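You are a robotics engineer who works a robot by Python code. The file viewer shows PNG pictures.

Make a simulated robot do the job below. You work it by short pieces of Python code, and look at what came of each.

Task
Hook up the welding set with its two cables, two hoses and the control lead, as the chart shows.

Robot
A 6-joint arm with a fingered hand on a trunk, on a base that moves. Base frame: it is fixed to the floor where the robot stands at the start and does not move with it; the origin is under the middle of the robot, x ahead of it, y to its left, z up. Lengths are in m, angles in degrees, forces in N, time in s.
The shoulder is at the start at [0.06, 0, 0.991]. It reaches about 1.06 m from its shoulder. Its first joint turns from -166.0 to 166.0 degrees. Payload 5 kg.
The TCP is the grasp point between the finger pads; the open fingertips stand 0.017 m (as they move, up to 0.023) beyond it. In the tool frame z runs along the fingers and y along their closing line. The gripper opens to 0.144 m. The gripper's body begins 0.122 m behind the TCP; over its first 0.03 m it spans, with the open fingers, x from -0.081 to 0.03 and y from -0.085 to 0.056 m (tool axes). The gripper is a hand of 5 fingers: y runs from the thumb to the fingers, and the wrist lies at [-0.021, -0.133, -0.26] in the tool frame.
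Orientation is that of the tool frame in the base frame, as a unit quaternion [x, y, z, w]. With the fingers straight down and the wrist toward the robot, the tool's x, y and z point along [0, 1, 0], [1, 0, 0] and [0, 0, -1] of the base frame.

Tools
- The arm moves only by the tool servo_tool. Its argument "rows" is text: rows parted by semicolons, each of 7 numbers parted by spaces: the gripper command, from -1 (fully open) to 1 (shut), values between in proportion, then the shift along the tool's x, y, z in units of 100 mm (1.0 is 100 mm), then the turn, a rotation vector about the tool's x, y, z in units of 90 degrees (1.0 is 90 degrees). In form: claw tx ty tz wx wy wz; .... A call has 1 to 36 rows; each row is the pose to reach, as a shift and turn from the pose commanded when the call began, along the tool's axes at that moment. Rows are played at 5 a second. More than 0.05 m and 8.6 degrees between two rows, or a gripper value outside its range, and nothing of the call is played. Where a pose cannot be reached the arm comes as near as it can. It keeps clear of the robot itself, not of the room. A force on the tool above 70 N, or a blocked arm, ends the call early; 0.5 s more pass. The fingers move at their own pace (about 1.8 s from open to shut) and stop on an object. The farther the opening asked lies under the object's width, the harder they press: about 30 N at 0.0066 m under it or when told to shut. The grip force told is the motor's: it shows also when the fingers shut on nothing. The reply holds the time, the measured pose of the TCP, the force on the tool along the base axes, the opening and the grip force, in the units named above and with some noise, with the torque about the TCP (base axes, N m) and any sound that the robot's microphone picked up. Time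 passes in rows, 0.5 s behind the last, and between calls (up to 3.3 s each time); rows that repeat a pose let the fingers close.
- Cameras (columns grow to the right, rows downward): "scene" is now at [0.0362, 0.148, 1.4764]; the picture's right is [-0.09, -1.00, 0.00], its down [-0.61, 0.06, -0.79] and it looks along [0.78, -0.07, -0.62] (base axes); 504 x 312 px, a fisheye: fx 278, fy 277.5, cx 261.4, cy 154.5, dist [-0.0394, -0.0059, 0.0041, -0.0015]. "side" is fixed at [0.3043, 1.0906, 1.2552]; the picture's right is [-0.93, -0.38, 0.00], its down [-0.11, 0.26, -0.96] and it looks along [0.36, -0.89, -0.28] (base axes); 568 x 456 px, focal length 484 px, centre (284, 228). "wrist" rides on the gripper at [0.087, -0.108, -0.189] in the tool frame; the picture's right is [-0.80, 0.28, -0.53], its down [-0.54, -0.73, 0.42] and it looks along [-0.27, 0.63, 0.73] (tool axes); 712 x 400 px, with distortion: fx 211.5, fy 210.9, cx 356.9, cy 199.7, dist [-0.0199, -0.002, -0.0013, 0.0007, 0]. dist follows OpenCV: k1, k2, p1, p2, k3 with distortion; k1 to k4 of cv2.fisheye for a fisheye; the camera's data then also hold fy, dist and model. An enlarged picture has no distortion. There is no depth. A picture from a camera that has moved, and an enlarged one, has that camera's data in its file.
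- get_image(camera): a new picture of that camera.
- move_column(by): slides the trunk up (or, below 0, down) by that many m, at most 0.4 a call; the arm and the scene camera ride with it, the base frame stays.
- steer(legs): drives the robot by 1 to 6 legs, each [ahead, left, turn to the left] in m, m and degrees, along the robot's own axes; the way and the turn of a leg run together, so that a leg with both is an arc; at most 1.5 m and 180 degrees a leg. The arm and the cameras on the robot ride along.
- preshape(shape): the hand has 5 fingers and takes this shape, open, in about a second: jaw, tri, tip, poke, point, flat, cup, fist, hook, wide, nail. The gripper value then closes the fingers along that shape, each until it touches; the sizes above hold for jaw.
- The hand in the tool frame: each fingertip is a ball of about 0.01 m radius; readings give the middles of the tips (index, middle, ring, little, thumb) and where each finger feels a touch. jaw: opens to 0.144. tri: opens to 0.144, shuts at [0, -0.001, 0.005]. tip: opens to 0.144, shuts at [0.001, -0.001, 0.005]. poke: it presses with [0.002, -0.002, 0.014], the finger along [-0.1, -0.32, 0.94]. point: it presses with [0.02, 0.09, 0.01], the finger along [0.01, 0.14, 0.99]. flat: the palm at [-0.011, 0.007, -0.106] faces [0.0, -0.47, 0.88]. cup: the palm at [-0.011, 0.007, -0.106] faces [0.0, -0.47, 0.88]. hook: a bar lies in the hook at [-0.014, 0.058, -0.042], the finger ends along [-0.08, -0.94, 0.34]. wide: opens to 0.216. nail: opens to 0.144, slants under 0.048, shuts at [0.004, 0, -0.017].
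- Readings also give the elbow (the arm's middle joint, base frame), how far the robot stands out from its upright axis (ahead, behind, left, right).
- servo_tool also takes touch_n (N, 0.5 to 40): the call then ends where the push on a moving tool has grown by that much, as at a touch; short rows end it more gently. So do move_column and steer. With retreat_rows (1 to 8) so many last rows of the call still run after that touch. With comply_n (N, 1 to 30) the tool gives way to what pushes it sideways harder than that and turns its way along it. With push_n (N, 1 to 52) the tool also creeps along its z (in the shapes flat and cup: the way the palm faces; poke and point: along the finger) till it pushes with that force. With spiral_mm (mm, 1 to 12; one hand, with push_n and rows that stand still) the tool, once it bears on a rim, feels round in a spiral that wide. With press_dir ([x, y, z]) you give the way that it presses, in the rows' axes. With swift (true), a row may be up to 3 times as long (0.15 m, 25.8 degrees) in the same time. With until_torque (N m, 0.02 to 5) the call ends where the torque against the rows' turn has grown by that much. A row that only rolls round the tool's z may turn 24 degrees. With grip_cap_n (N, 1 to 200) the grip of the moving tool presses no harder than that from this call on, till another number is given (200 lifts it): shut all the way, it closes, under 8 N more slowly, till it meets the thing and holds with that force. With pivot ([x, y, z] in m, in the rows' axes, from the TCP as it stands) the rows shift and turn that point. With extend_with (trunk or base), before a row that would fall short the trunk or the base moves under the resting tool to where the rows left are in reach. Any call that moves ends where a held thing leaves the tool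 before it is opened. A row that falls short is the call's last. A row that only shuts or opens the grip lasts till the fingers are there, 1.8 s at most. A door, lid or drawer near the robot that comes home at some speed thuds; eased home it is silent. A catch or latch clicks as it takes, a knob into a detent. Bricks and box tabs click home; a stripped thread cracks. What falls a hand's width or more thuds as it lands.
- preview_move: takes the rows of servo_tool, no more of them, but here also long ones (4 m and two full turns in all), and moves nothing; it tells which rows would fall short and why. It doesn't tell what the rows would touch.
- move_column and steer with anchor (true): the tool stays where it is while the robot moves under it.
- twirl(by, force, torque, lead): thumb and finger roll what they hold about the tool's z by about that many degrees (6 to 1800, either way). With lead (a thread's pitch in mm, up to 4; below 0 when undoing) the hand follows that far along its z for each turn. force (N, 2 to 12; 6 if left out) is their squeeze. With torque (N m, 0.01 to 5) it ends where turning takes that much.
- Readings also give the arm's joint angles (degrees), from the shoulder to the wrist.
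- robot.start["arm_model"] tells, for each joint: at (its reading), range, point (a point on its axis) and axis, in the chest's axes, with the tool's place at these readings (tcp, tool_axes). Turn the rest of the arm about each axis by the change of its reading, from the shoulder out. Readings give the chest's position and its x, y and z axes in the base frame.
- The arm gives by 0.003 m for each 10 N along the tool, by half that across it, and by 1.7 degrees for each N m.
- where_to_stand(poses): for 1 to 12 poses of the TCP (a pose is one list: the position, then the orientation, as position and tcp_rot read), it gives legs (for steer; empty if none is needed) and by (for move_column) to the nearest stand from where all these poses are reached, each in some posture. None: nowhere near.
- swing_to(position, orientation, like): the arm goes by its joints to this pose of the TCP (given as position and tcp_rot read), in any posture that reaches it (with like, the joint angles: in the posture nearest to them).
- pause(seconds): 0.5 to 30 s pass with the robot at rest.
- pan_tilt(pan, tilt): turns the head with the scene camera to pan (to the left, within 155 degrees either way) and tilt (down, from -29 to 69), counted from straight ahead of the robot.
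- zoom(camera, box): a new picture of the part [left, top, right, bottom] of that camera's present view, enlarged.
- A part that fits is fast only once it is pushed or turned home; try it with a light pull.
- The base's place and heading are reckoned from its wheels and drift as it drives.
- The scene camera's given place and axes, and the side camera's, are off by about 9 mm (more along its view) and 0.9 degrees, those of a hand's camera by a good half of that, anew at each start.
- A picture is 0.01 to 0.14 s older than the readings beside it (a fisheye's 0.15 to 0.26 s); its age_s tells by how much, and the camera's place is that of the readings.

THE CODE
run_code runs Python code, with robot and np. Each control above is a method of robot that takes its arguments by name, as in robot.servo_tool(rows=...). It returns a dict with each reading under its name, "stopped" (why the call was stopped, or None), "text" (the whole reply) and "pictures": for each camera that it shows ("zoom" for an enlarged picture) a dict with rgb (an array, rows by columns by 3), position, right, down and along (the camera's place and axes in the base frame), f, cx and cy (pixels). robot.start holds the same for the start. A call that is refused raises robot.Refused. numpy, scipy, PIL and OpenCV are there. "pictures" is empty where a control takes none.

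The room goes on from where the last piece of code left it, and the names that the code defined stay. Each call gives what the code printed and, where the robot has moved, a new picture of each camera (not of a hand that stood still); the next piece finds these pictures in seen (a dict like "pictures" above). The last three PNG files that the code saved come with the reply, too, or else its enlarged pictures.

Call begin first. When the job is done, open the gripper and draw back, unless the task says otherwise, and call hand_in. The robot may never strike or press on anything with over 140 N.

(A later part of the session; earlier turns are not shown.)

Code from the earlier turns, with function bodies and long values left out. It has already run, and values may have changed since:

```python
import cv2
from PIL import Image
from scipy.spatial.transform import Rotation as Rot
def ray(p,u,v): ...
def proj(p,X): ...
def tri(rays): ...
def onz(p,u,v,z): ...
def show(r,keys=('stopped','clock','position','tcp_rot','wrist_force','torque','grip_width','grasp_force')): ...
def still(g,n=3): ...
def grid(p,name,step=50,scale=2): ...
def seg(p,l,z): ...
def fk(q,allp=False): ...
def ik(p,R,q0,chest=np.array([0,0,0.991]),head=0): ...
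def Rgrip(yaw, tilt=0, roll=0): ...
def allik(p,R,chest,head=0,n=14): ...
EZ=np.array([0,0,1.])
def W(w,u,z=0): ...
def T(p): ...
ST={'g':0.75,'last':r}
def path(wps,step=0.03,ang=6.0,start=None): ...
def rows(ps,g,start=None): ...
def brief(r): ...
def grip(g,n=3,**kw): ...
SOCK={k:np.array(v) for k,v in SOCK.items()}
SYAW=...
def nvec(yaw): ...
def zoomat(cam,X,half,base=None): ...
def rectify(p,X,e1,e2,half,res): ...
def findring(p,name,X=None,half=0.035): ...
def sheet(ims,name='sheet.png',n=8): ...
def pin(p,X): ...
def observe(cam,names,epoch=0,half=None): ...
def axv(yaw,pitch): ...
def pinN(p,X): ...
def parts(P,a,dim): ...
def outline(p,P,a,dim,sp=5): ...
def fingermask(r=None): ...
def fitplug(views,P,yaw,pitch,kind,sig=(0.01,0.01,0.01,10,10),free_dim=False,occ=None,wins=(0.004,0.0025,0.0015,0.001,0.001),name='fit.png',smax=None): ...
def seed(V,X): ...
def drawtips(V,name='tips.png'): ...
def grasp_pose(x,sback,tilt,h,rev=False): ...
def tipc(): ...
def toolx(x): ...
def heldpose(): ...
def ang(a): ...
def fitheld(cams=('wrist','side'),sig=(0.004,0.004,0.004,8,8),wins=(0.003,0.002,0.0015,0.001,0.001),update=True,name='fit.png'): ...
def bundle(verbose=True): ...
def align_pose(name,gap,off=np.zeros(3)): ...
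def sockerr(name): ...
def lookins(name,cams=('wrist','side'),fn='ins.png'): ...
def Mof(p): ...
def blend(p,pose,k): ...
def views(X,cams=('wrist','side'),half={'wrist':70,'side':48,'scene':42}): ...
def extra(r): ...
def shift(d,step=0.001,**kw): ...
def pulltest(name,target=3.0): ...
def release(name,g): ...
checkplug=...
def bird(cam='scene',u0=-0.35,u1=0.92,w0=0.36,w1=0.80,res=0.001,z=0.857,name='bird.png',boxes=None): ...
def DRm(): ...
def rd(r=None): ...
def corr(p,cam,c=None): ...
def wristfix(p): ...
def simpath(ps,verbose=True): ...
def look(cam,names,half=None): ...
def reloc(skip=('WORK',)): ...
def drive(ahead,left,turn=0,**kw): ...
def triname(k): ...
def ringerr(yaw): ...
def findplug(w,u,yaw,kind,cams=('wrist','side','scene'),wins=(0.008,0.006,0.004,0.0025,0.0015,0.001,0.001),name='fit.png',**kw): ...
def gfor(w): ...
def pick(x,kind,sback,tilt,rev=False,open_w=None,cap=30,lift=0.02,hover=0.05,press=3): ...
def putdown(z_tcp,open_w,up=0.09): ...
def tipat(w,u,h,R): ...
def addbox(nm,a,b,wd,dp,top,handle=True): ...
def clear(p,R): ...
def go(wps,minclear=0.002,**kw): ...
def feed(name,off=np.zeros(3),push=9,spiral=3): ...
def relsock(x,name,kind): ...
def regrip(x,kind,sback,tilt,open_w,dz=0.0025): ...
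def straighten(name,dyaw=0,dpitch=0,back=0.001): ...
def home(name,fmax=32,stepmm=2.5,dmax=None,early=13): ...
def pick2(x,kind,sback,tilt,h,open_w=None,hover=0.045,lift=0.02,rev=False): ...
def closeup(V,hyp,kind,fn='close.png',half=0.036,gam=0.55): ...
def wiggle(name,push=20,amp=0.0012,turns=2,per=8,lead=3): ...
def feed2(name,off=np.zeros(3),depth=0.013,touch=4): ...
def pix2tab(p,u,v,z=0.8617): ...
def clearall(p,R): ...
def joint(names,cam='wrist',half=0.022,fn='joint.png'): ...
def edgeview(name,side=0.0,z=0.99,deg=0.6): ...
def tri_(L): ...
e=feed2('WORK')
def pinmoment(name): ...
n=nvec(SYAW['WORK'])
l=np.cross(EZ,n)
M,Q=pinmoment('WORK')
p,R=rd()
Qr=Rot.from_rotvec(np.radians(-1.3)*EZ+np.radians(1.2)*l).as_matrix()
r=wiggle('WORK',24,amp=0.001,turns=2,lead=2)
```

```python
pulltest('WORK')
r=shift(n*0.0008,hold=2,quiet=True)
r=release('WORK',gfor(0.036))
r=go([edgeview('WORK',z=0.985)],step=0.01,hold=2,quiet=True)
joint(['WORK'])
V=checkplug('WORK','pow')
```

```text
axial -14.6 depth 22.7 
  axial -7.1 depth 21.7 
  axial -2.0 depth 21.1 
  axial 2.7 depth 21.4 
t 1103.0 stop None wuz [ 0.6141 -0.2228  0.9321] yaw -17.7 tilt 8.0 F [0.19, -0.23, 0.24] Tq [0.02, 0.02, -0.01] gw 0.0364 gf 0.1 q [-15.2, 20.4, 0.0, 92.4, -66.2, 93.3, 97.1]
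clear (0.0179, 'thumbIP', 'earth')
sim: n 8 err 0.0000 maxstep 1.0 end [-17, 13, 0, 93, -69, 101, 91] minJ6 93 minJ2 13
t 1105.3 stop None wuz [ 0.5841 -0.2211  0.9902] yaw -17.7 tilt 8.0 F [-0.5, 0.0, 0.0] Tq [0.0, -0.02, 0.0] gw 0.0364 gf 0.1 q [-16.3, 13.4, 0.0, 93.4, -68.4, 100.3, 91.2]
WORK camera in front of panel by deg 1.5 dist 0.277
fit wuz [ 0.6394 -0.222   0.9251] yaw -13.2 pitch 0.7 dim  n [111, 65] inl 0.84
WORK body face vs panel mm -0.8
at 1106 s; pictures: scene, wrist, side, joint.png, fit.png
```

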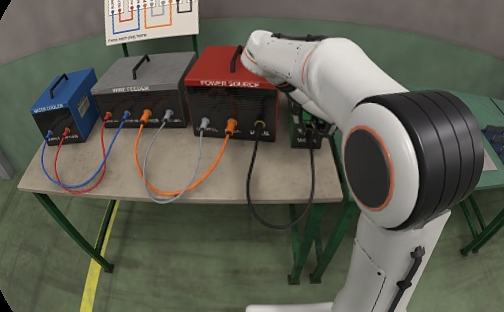

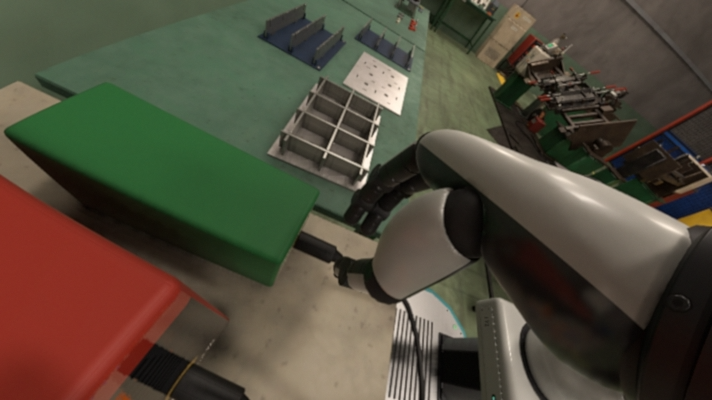

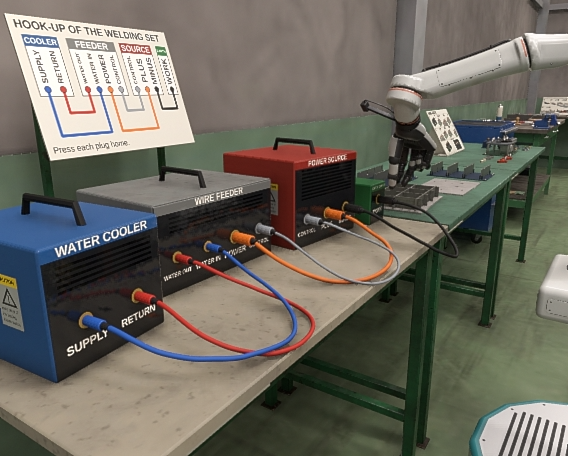

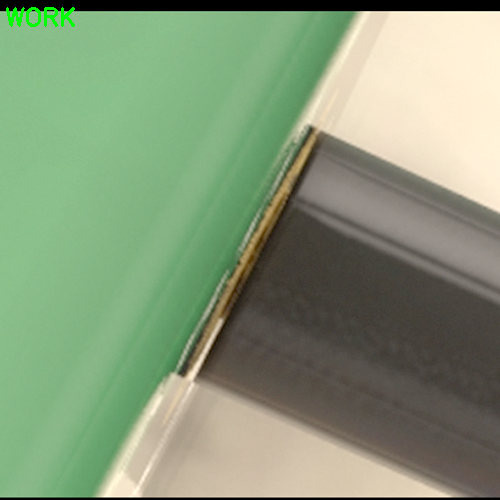

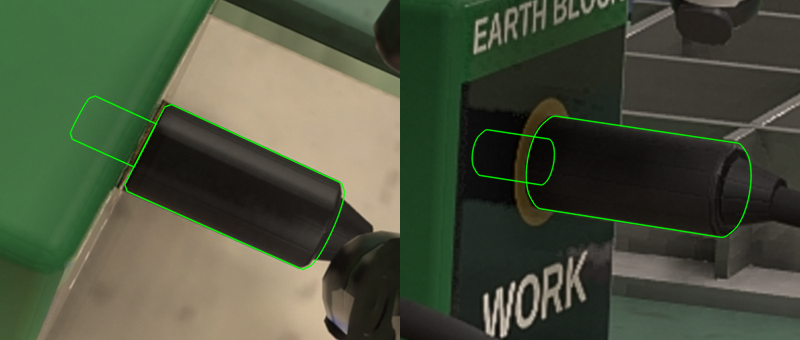

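```python
x=np.r_[W(0.6394,-0.222,0.9251),-13.4,0.6]
a=axv(x[3],x[4]);R=Rgrip(x[3],11+x[4]);p=x[:3]-a*0.032-R@np.array([0,0,0.006])
r=go([(p+[0,0,0.03],R)],g=gfor(0.036),step=0.01,hold=2)
regrip(x,'pow',0.032,11,0.036,dz=0.001)
r=straighten('WORK',-1.5,-0.7,back=0);pinmoment('WORK')
r=wiggle('WORK',25,amp=0.0009,turns=2,lead=4);pinmoment('WORK')
pulltest('WORK',target=-1.0)
r=release('WORK',gfor(0.036))
r=go([edgeview('WORK',z=0.985)],step=0.01,hold=2,quiet=True)
joint(['WORK'])
V=checkplug('WORK','pow')
```

```text
clear (0.0295, 'ixDIP', 'earth')
sim: n 4 err 0.0000 maxstep 1.3 end [-16, 14, 0, 98, -66, 89, 98] minJ6 89 minJ2 11
t 1107.4 stop None wuz [ 0.6066 -0.2218  0.961 ] yaw -13.3 tilt 11.5 F [0.13, -0.31, 0.41] Tq [-0.01, 0.04, 0.01] gw 0.0364 gf 0.0 q [-15.9, 13.9, 0.0, 97.4, -66.2, 88.7, 97.7]
clear (0.0223, 'thumbIP', 'earth')
sim: n 16 err 0.0000 maxstep 0.4 end [-16, 15, 0, 100, -66, 85, 102] minJ6 85 minJ2 14
t 1111.2 stop None wuz [ 0.6063 -0.2203  0.9301] yaw -13.2 tilt 11.5 F [0.06, 0.15, -0.27] Tq [0.03, 0.04, -0.01] gw 0.0364 gf 0.1 q [-15.9, 15.4, 0.0, 99.9, -65.5, 84.9, 101.8]
t 1113.6 stop None wuz [ 0.606  -0.2204  0.9303] yaw -13.3 tilt 11.5 F [-0.44, 0.23, 0.64] Tq [0.03, -0.02, -0.03] gw 0.0186 gf 4.8 q [-15.9, 15.3, 0.0, 99.9, -65.5, 84.9, 101.8]
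  | touch: [[0.0116, 0.0127, 0.0067], [-0.0115, 0.0127, 0.0041], -, -, [0.0001, -0.0108, 0.0055]]
t 1114.7 stop None wuz [ 0.6062 -0.2203  0.93  ] yaw -13.2 tilt 11.5 F [-0.67, 0.5, 0.08] Tq [0.06, -0.03, 0.03] gw 0.0192 gf 30.1 q [-15.8, 15.3, 0.0, 99.9, -65.4, 84.8, 101.8]
  | touch: [[0.0119, 0.0127, 0.0055], [-0.0118, 0.0125, 0.0053], -, -, [0.0, -0.0116, 0.006]]
clear (0.0198, 'thumbIP', 'earth')
sim: n 4 err 0.0000 maxstep 1.0 end [-16, 17, 0, 97, -66, 89, 101] minJ6 85 minJ2 15
t 1116.2 stop None wuz [ 0.6058 -0.2199  0.9306] yaw -15.5 tilt 10.3 F [-0.04, -1.23, -0.02] Tq [0.02, -0.01, 0.04] gw 0.0191 gf 30.2 q [-15.9, 17.0, 0.0, 97.5, -65.5, 88.3, 100.7]
F(n,l,z) [ 0.3 -1.2 -0. ] M(l,z) [-0.004  0.089]
t 1120.8 stop None wuz [ 0.6124 -0.2198  0.9315] yaw -16.5 tilt 9.8 F [-24.4, 2.2, 2.7] Tq [0.05, 0.09, -0.26] gw 0.019 gf 29.7 q [-15.6, 18.7, 0.0, 95.0, -65.5, 90.0, 99.4]
  | touch: [[0.0116, 0.0118, 0.0061], [-0.0127, 0.0137, 0.0045], -, -, [-0.0047, -0.0101, 0.0051]]
[22.5235 -1.784   0.5377] (0.0127, 'thumbIP', 'earth')
F(n,l,z) [-24.2  -3.8   2.7] M(l,z) [ 0.03  -0.088]
  axial -17.0 depth 21.8 
  axial -9.2 depth 21.3 
  axial -2.8 depth 20.7 
  axial -0.5 depth 20.6 
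t 1128.8 stop None wuz [ 0.6103 -0.2197  0.9308] yaw -15.7 tilt 10.3 F [-0.28, -0.58, 0.65] Tq [-0.01, -0.01, -0.02] gw 0.0368 gf 0.1 q [-15.8, 17.6, 0.0, 96.6, -65.5, 88.6, 100.3]
clear (0.0243, 'thumbIP', 'earth')
sim: n 8 err 0.0000 maxstep 1.1 end [-17, 11, 0, 97, -67, 96, 94] minJ6 89 minJ2 11
t 1130.9 stop None wuz [ 0.5812 -0.2197  0.9915] yaw -15.7 tilt 10.2 F [0.7, 0.4, -0.1] Tq [-0.01, 0.0, -0.01] gw 0.0368 gf 0.0 q [-16.7, 10.6, 0.0, 97.1, -67.4, 95.8, 93.9]
WORK camera in front of panel by deg 1.8 dist 0.276
fit wuz [ 0.6399 -0.2228  0.9248] yaw -14.5 pitch -0.0 dim  n [108, 63] inl 0.88
WORK body face vs panel mm -0.3
at 1132 s; pictures: scene, wrist, side, joint.png, fit.png
```

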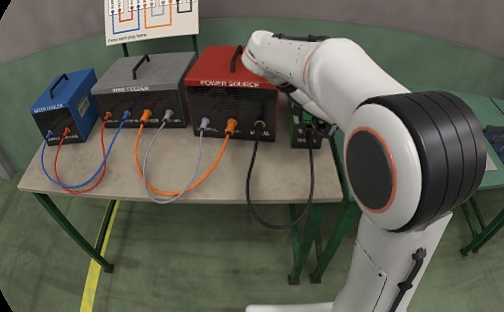

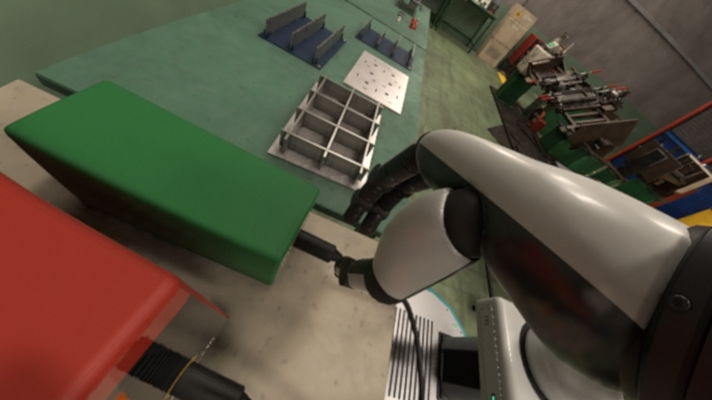

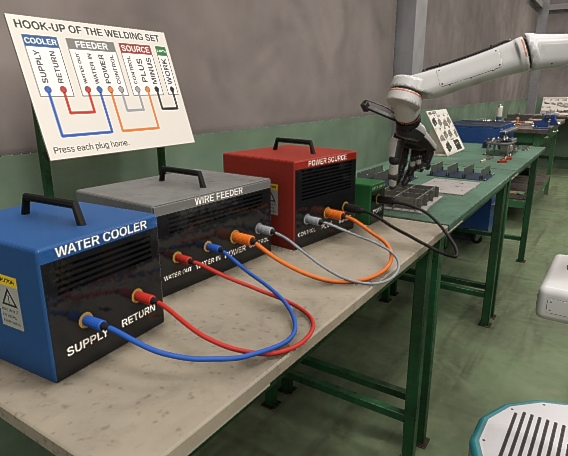

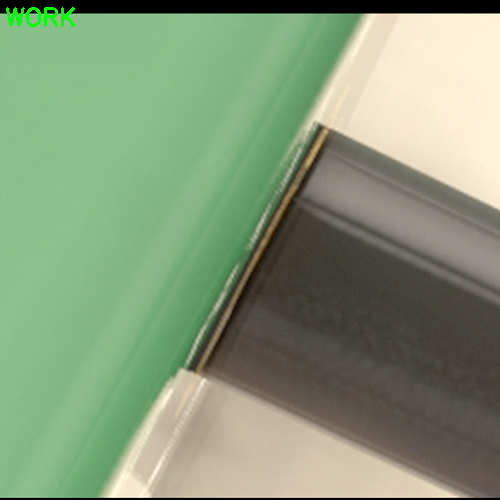

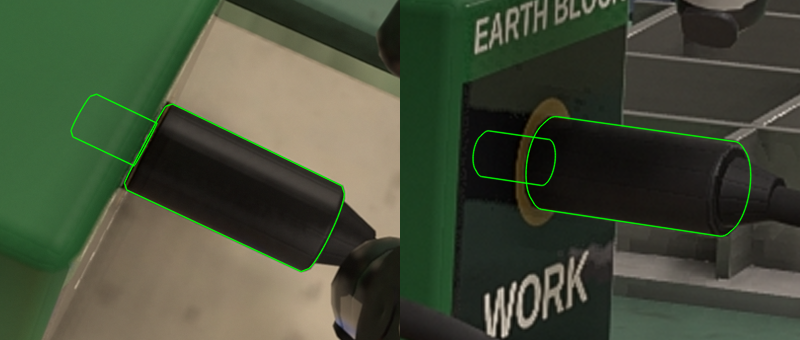

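```python
r=go([(W(0.52,-0.25,1.05),Rgrip(-10,11)),(W(0.49,-0.30,1.08),Rgrip(0,11))],quiet=True)
r=drive(0.0,0.66)
print(list(SOCK),SYAW)
r=go([edgeview('WIN',z=1.02,side=-0.03,deg=1.0)],step=0.02,hold=3)
joint(['WOUT','WIN','POWER','FCTRL'],half=0.028)
```

```text
t 1137.4 stop None wuz [0.4902 0.3533 1.0818] yaw -0.2 tilt 11.1 F [-1.1, -0.1, 0.4] Tq [0.0, 0.0, 0.0] gw 0.0365 gf 0.2 q [-7.5, -14.7, 0.0, 111.6, -63.4, 86.4, 72.1]
base wu [-0.0237  0.4235  0.    ] -12.3
['SUPPLY', 'RETURN', 'WOUT', 'WIN', 'POWER', 'FCTRL', 'SCTRL', 'PLUS', 'MINUS', 'WORK'] {'SUPPLY': -7.2, 'RETURN': -7.2, 'WOUT': -14.1, 'WIN': -14.1, 'POWER': -14.1, 'FCTRL': -14.1, 'SCTRL': -18.5, 'PLUS': -18.5, 'MINUS': -18.5, 'WORK': -14.1}
clear (0.0474, 'thumbIP', 'feeder')
sim: n 11 err 0.0000 maxstep 4.8 end [-9, 25, 0, 73, -69, 99, 80] minJ6 86 minJ2 -15
t 1140.2 stop None wuz [0.6881 0.3836 1.0198] yaw -14.1 tilt 9.7 F [0.58, 0.05, -0.11] Tq [0.0, -0.02, 0.01] gw 0.0365 gf 0.0 q [-9.3, 25.2, 0.0, 73.2, -68.7, 98.7, 79.5]
WOUT camera in front of panel by deg 1.3 dist 0.291
WIN camera in front of panel by deg 1.2 dist 0.300
POWER camera in front of panel by deg 1.1 dist 0.332
FCTRL camera in front of panel by deg 0.9 dist 0.382
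at 1140 s; pictures: scene, wrist, side, joint.png
```

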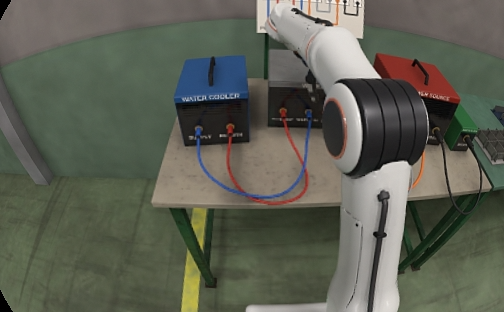

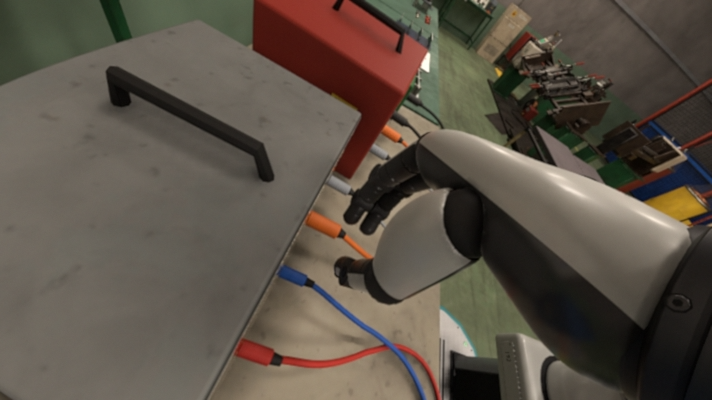

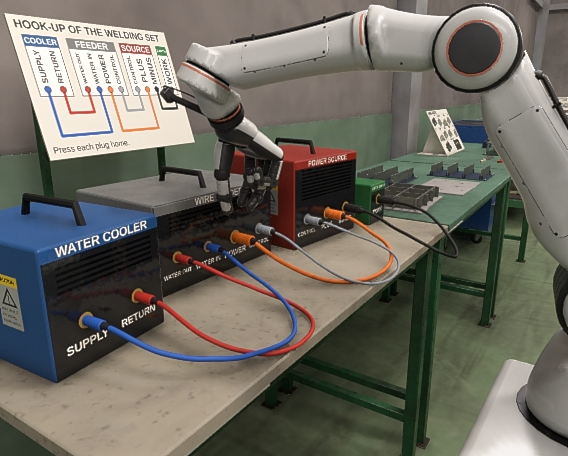

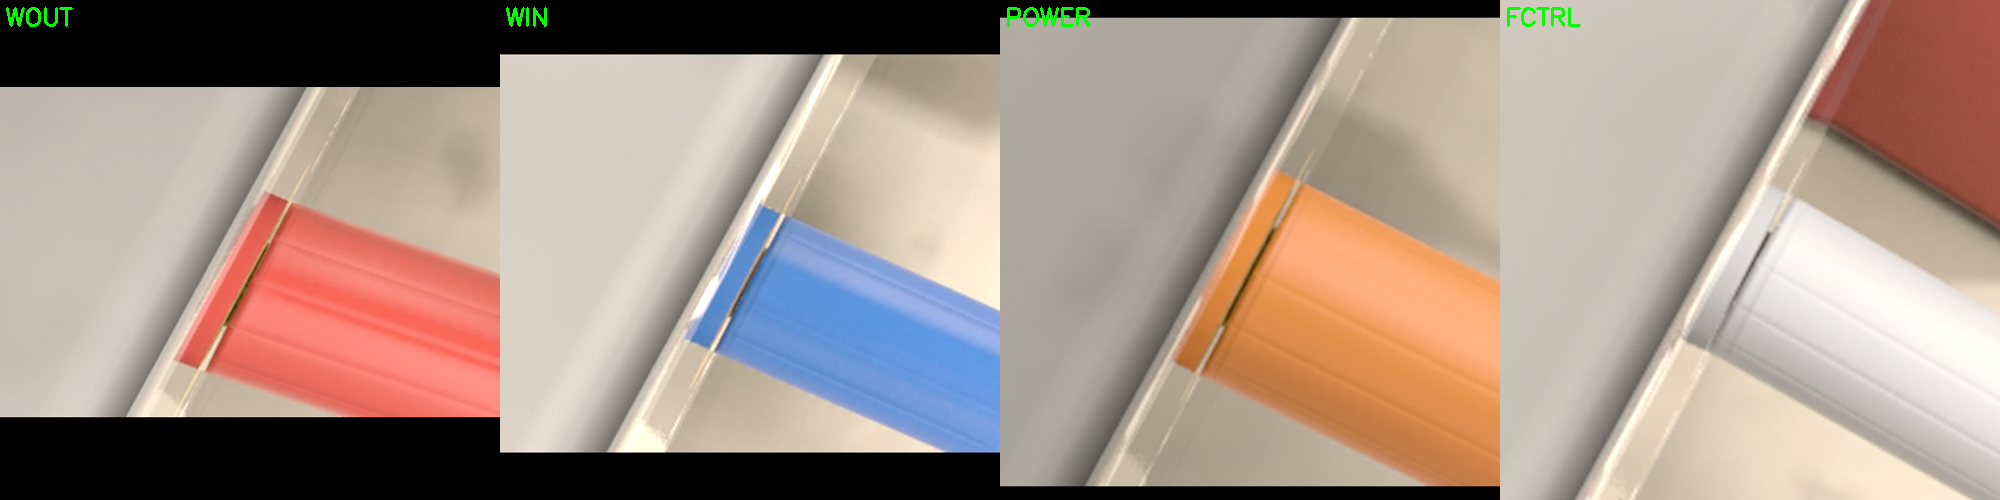

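```python
pe,Re=edgeview('RETURN',z=1.02,side=0.0,deg=1.0)
r=go([(W(0.58,0.42,1.05),Rgrip(-10,10)),(W(0.57,0.6,1.05),Re),(pe,Re)],step=0.025,hold=3)
joint(['SUPPLY','RETURN'],half=0.028)
```

```text
clear (0.048, 'thumbIP', 'cooler')
sim: n 17 err 0.0000 maxstep 4.7 end [-37, 28, 0, 69, -75, 117, 86] minJ6 97 minJ2 7
t 1144.5 stop None wuz [0.6039 0.6631 1.0182] yaw -7.3 tilt 10.3 F [0.11, 0.26, -0.35] Tq [0.0, 0.02, -0.01] gw 0.0365 gf 0.0 q [-36.9, 27.6, 0.0, 70.0, -75.5, 117.0, 86.8]
SUPPLY camera in front of panel by deg 2.0 dist 0.288
RETURN camera in front of panel by deg 1.8 dist 0.308
at 1144 s; pictures: scene, wrist, side, joint.png
```

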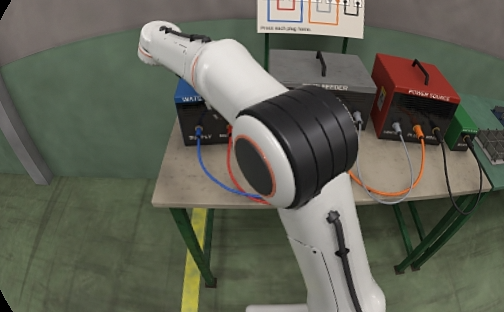

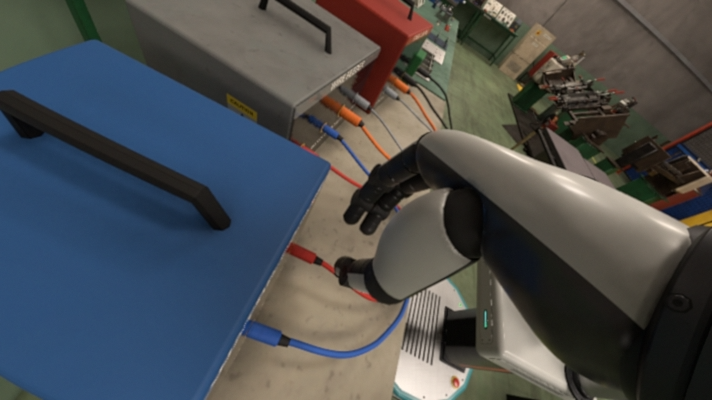

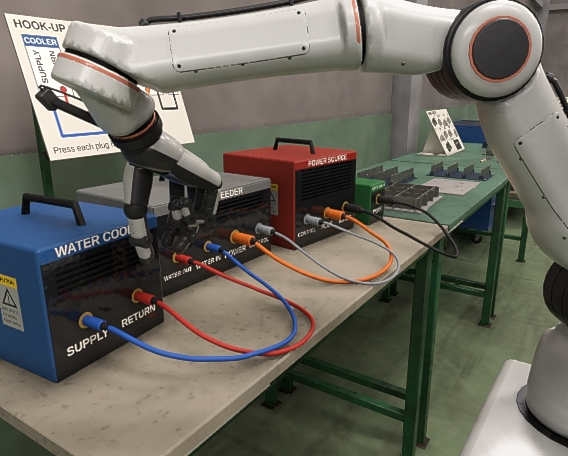

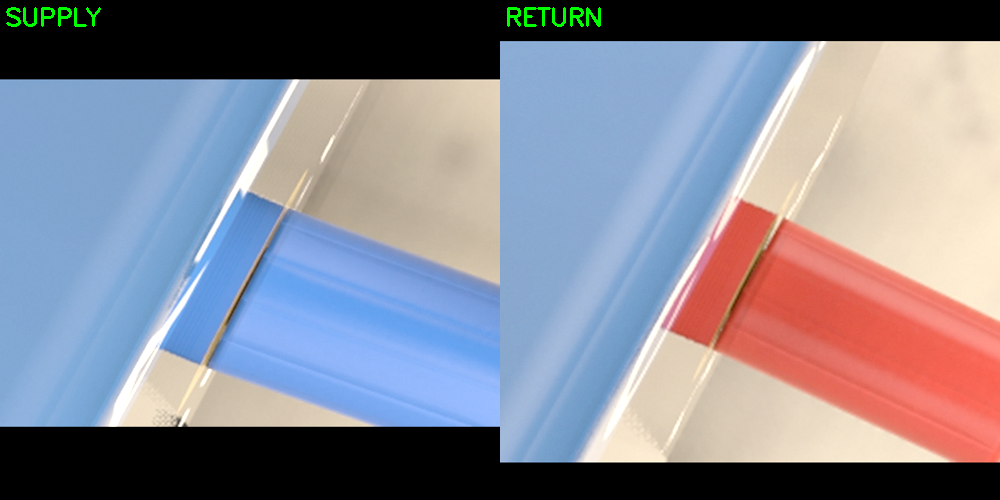

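```python
r=go([(W(0.53,0.6,1.09),Rgrip(0,10)),(W(0.50,0.35,1.12),Rgrip(30,10)),(W(0.46,0.12,1.12),Rgrip(60,5))],quiet=True)
r=grip(-1,9)
r=drive(-0.15,-0.2)
r=robot.pause(seconds=5);rd(r);extra(r)
a=robot.zoom(camera='side',box=[0,5,205,175])['pictures']['zoom']['rgb'];Image.fromarray(a).save('chart.png')
b=robot.zoom(camera='side',box=[40,160,480,380])['pictures']['zoom']['rgb'];Image.fromarray(b).save('set.png')
c=robot.zoom(camera='scene',box=[110,40,440,200])['pictures']['zoom']['rgb'];Image.fromarray(c).save('set2.png')
```

```text
t 1157.0 stop None wuz [0.46   0.1179 1.1192] yaw 60.0 tilt 5.3 F [0.11, -0.1, 0.03] Tq [0.02, 0.01, -0.01] gw 0.1377 gf 0.0 q [47.1, -5.0, 0.0, 96.3, 5.5, 70.1, -54.5]
t 1159.3 stop None wuz [ 0.3102 -0.0811  1.1196] yaw 60.2 tilt 5.3 F [0.0, -0.7, -0.3] Tq [-0.02, -0.03, -0.02] gw 0.1377 gf 0.1 q [47.1, -5.1, 0.0, 96.4, 5.5, 70.2, -54.5]
base wu [-0.1756  0.2237  0.    ] -12.2
at 1166 s; pictures: scene, wrist, side, chart.png, set.png, set2.png
```

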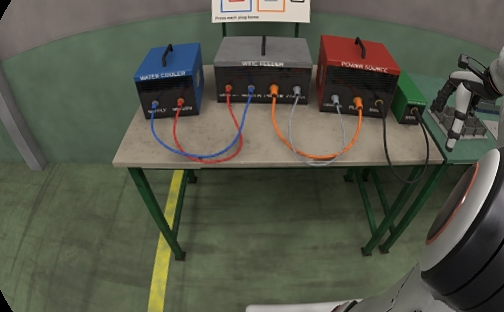

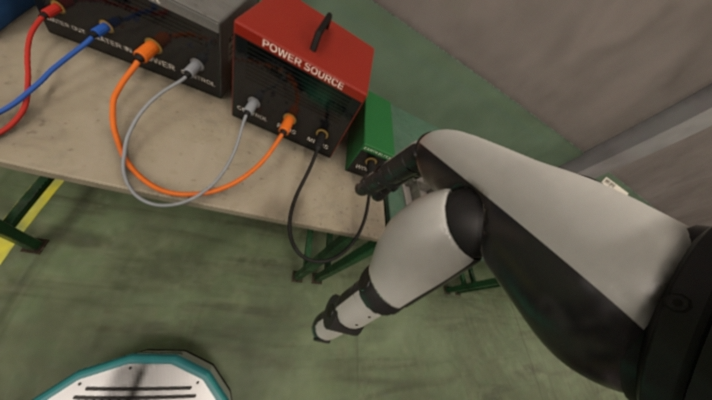

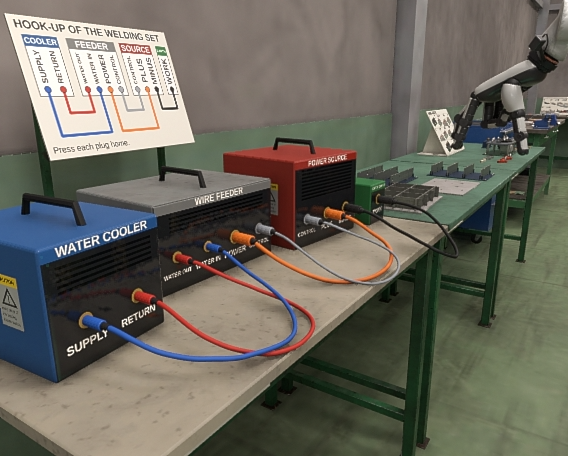

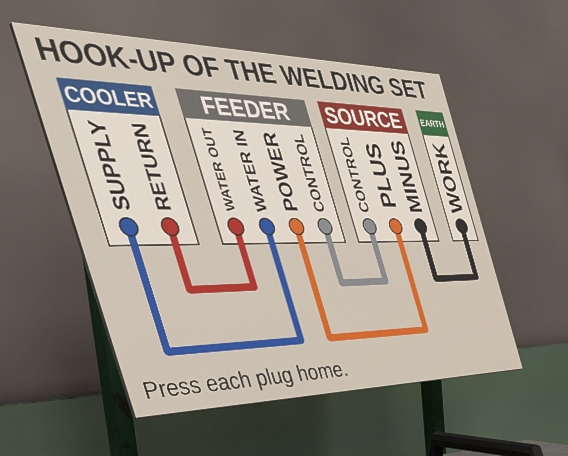

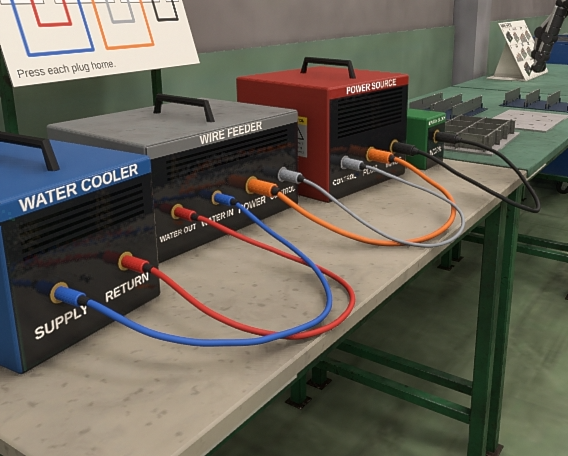

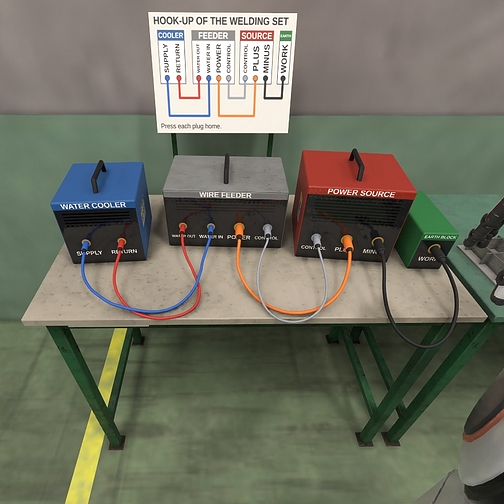

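```python
s0=robot.start['pictures']['side']['rgb'];s1=robot.get_image(camera='side')['pictures']['side']['rgb']
cr=lambda s:cv2.resize(np.ascontiguousarray(s[100:300,200:560]),None,fx=2.6,fy=2.6,interpolation=cv2.INTER_CUBIC)
d=np.clip(np.abs(cv2.GaussianBlur(s0.astype(float),(0,0),0.8)-cv2.GaussianBlur(s1.astype(float),(0,0),0.8))*4,0,255).astype(np.uint8)
Image.fromarray(np.hstack([cr(s0),cr(s1)])).save('cmp.png');Image.fromarray(cv2.resize(d,None,fx=1.6,fy=1.6)).save('diff.png')
```

```text
at 1168 s; pictures: cmp.png, diff.png
```

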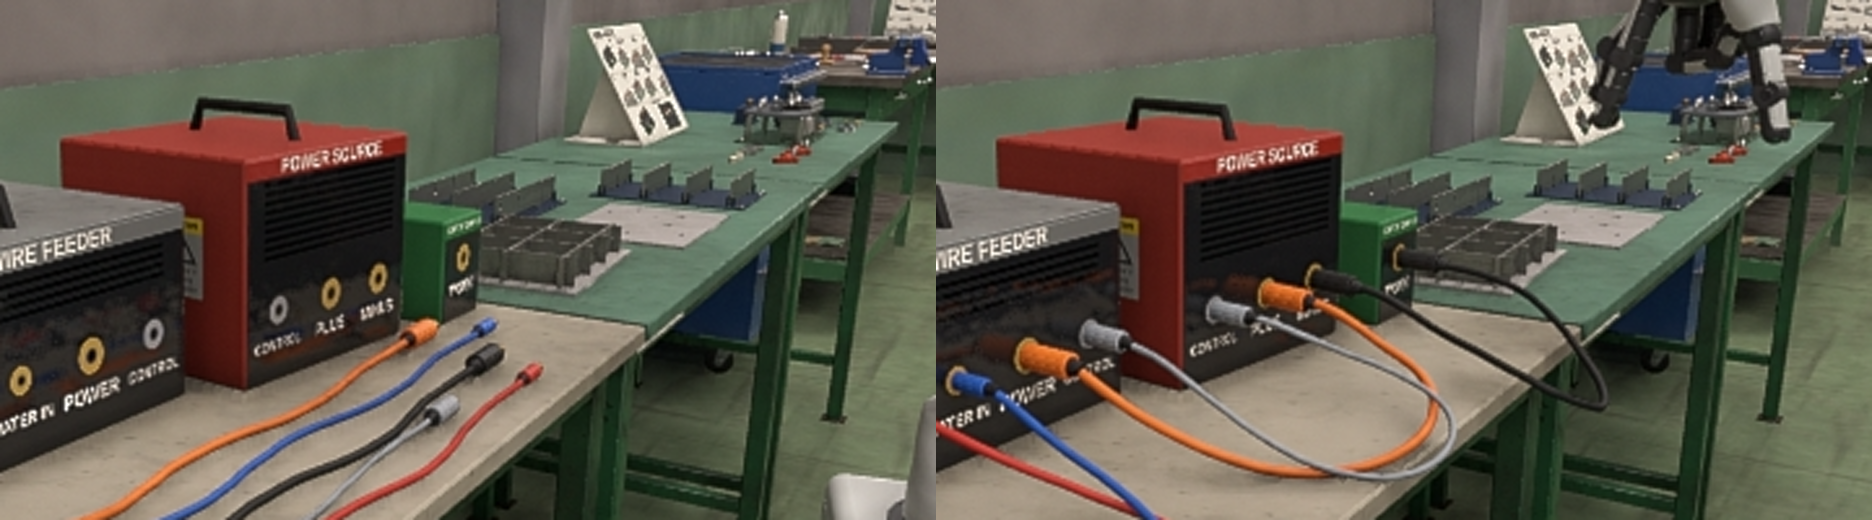

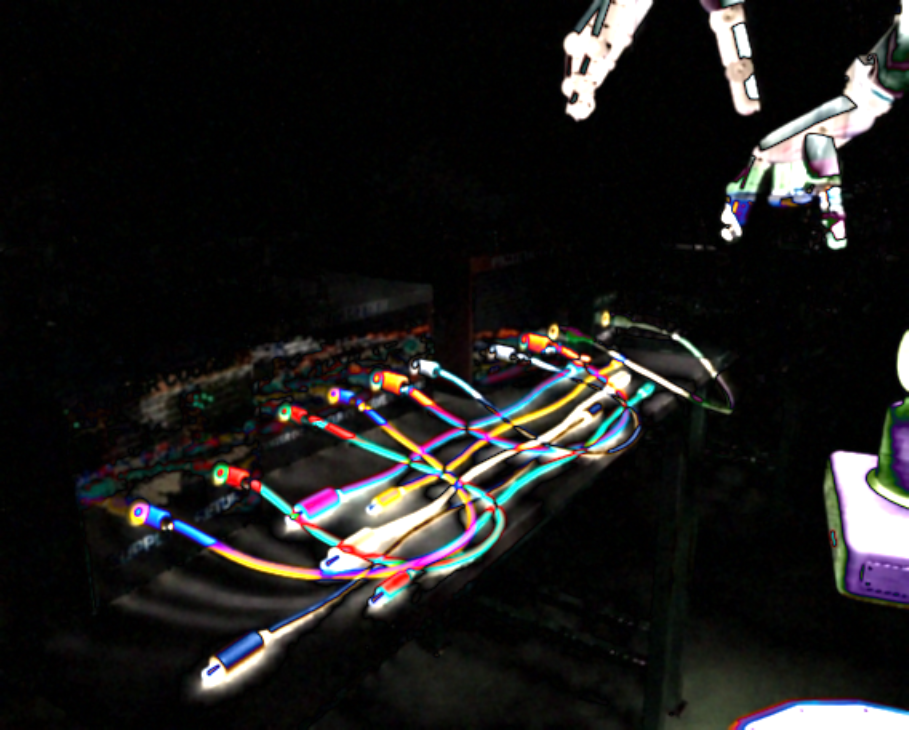

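Request:
hand_in()

```text
Handed in.
```

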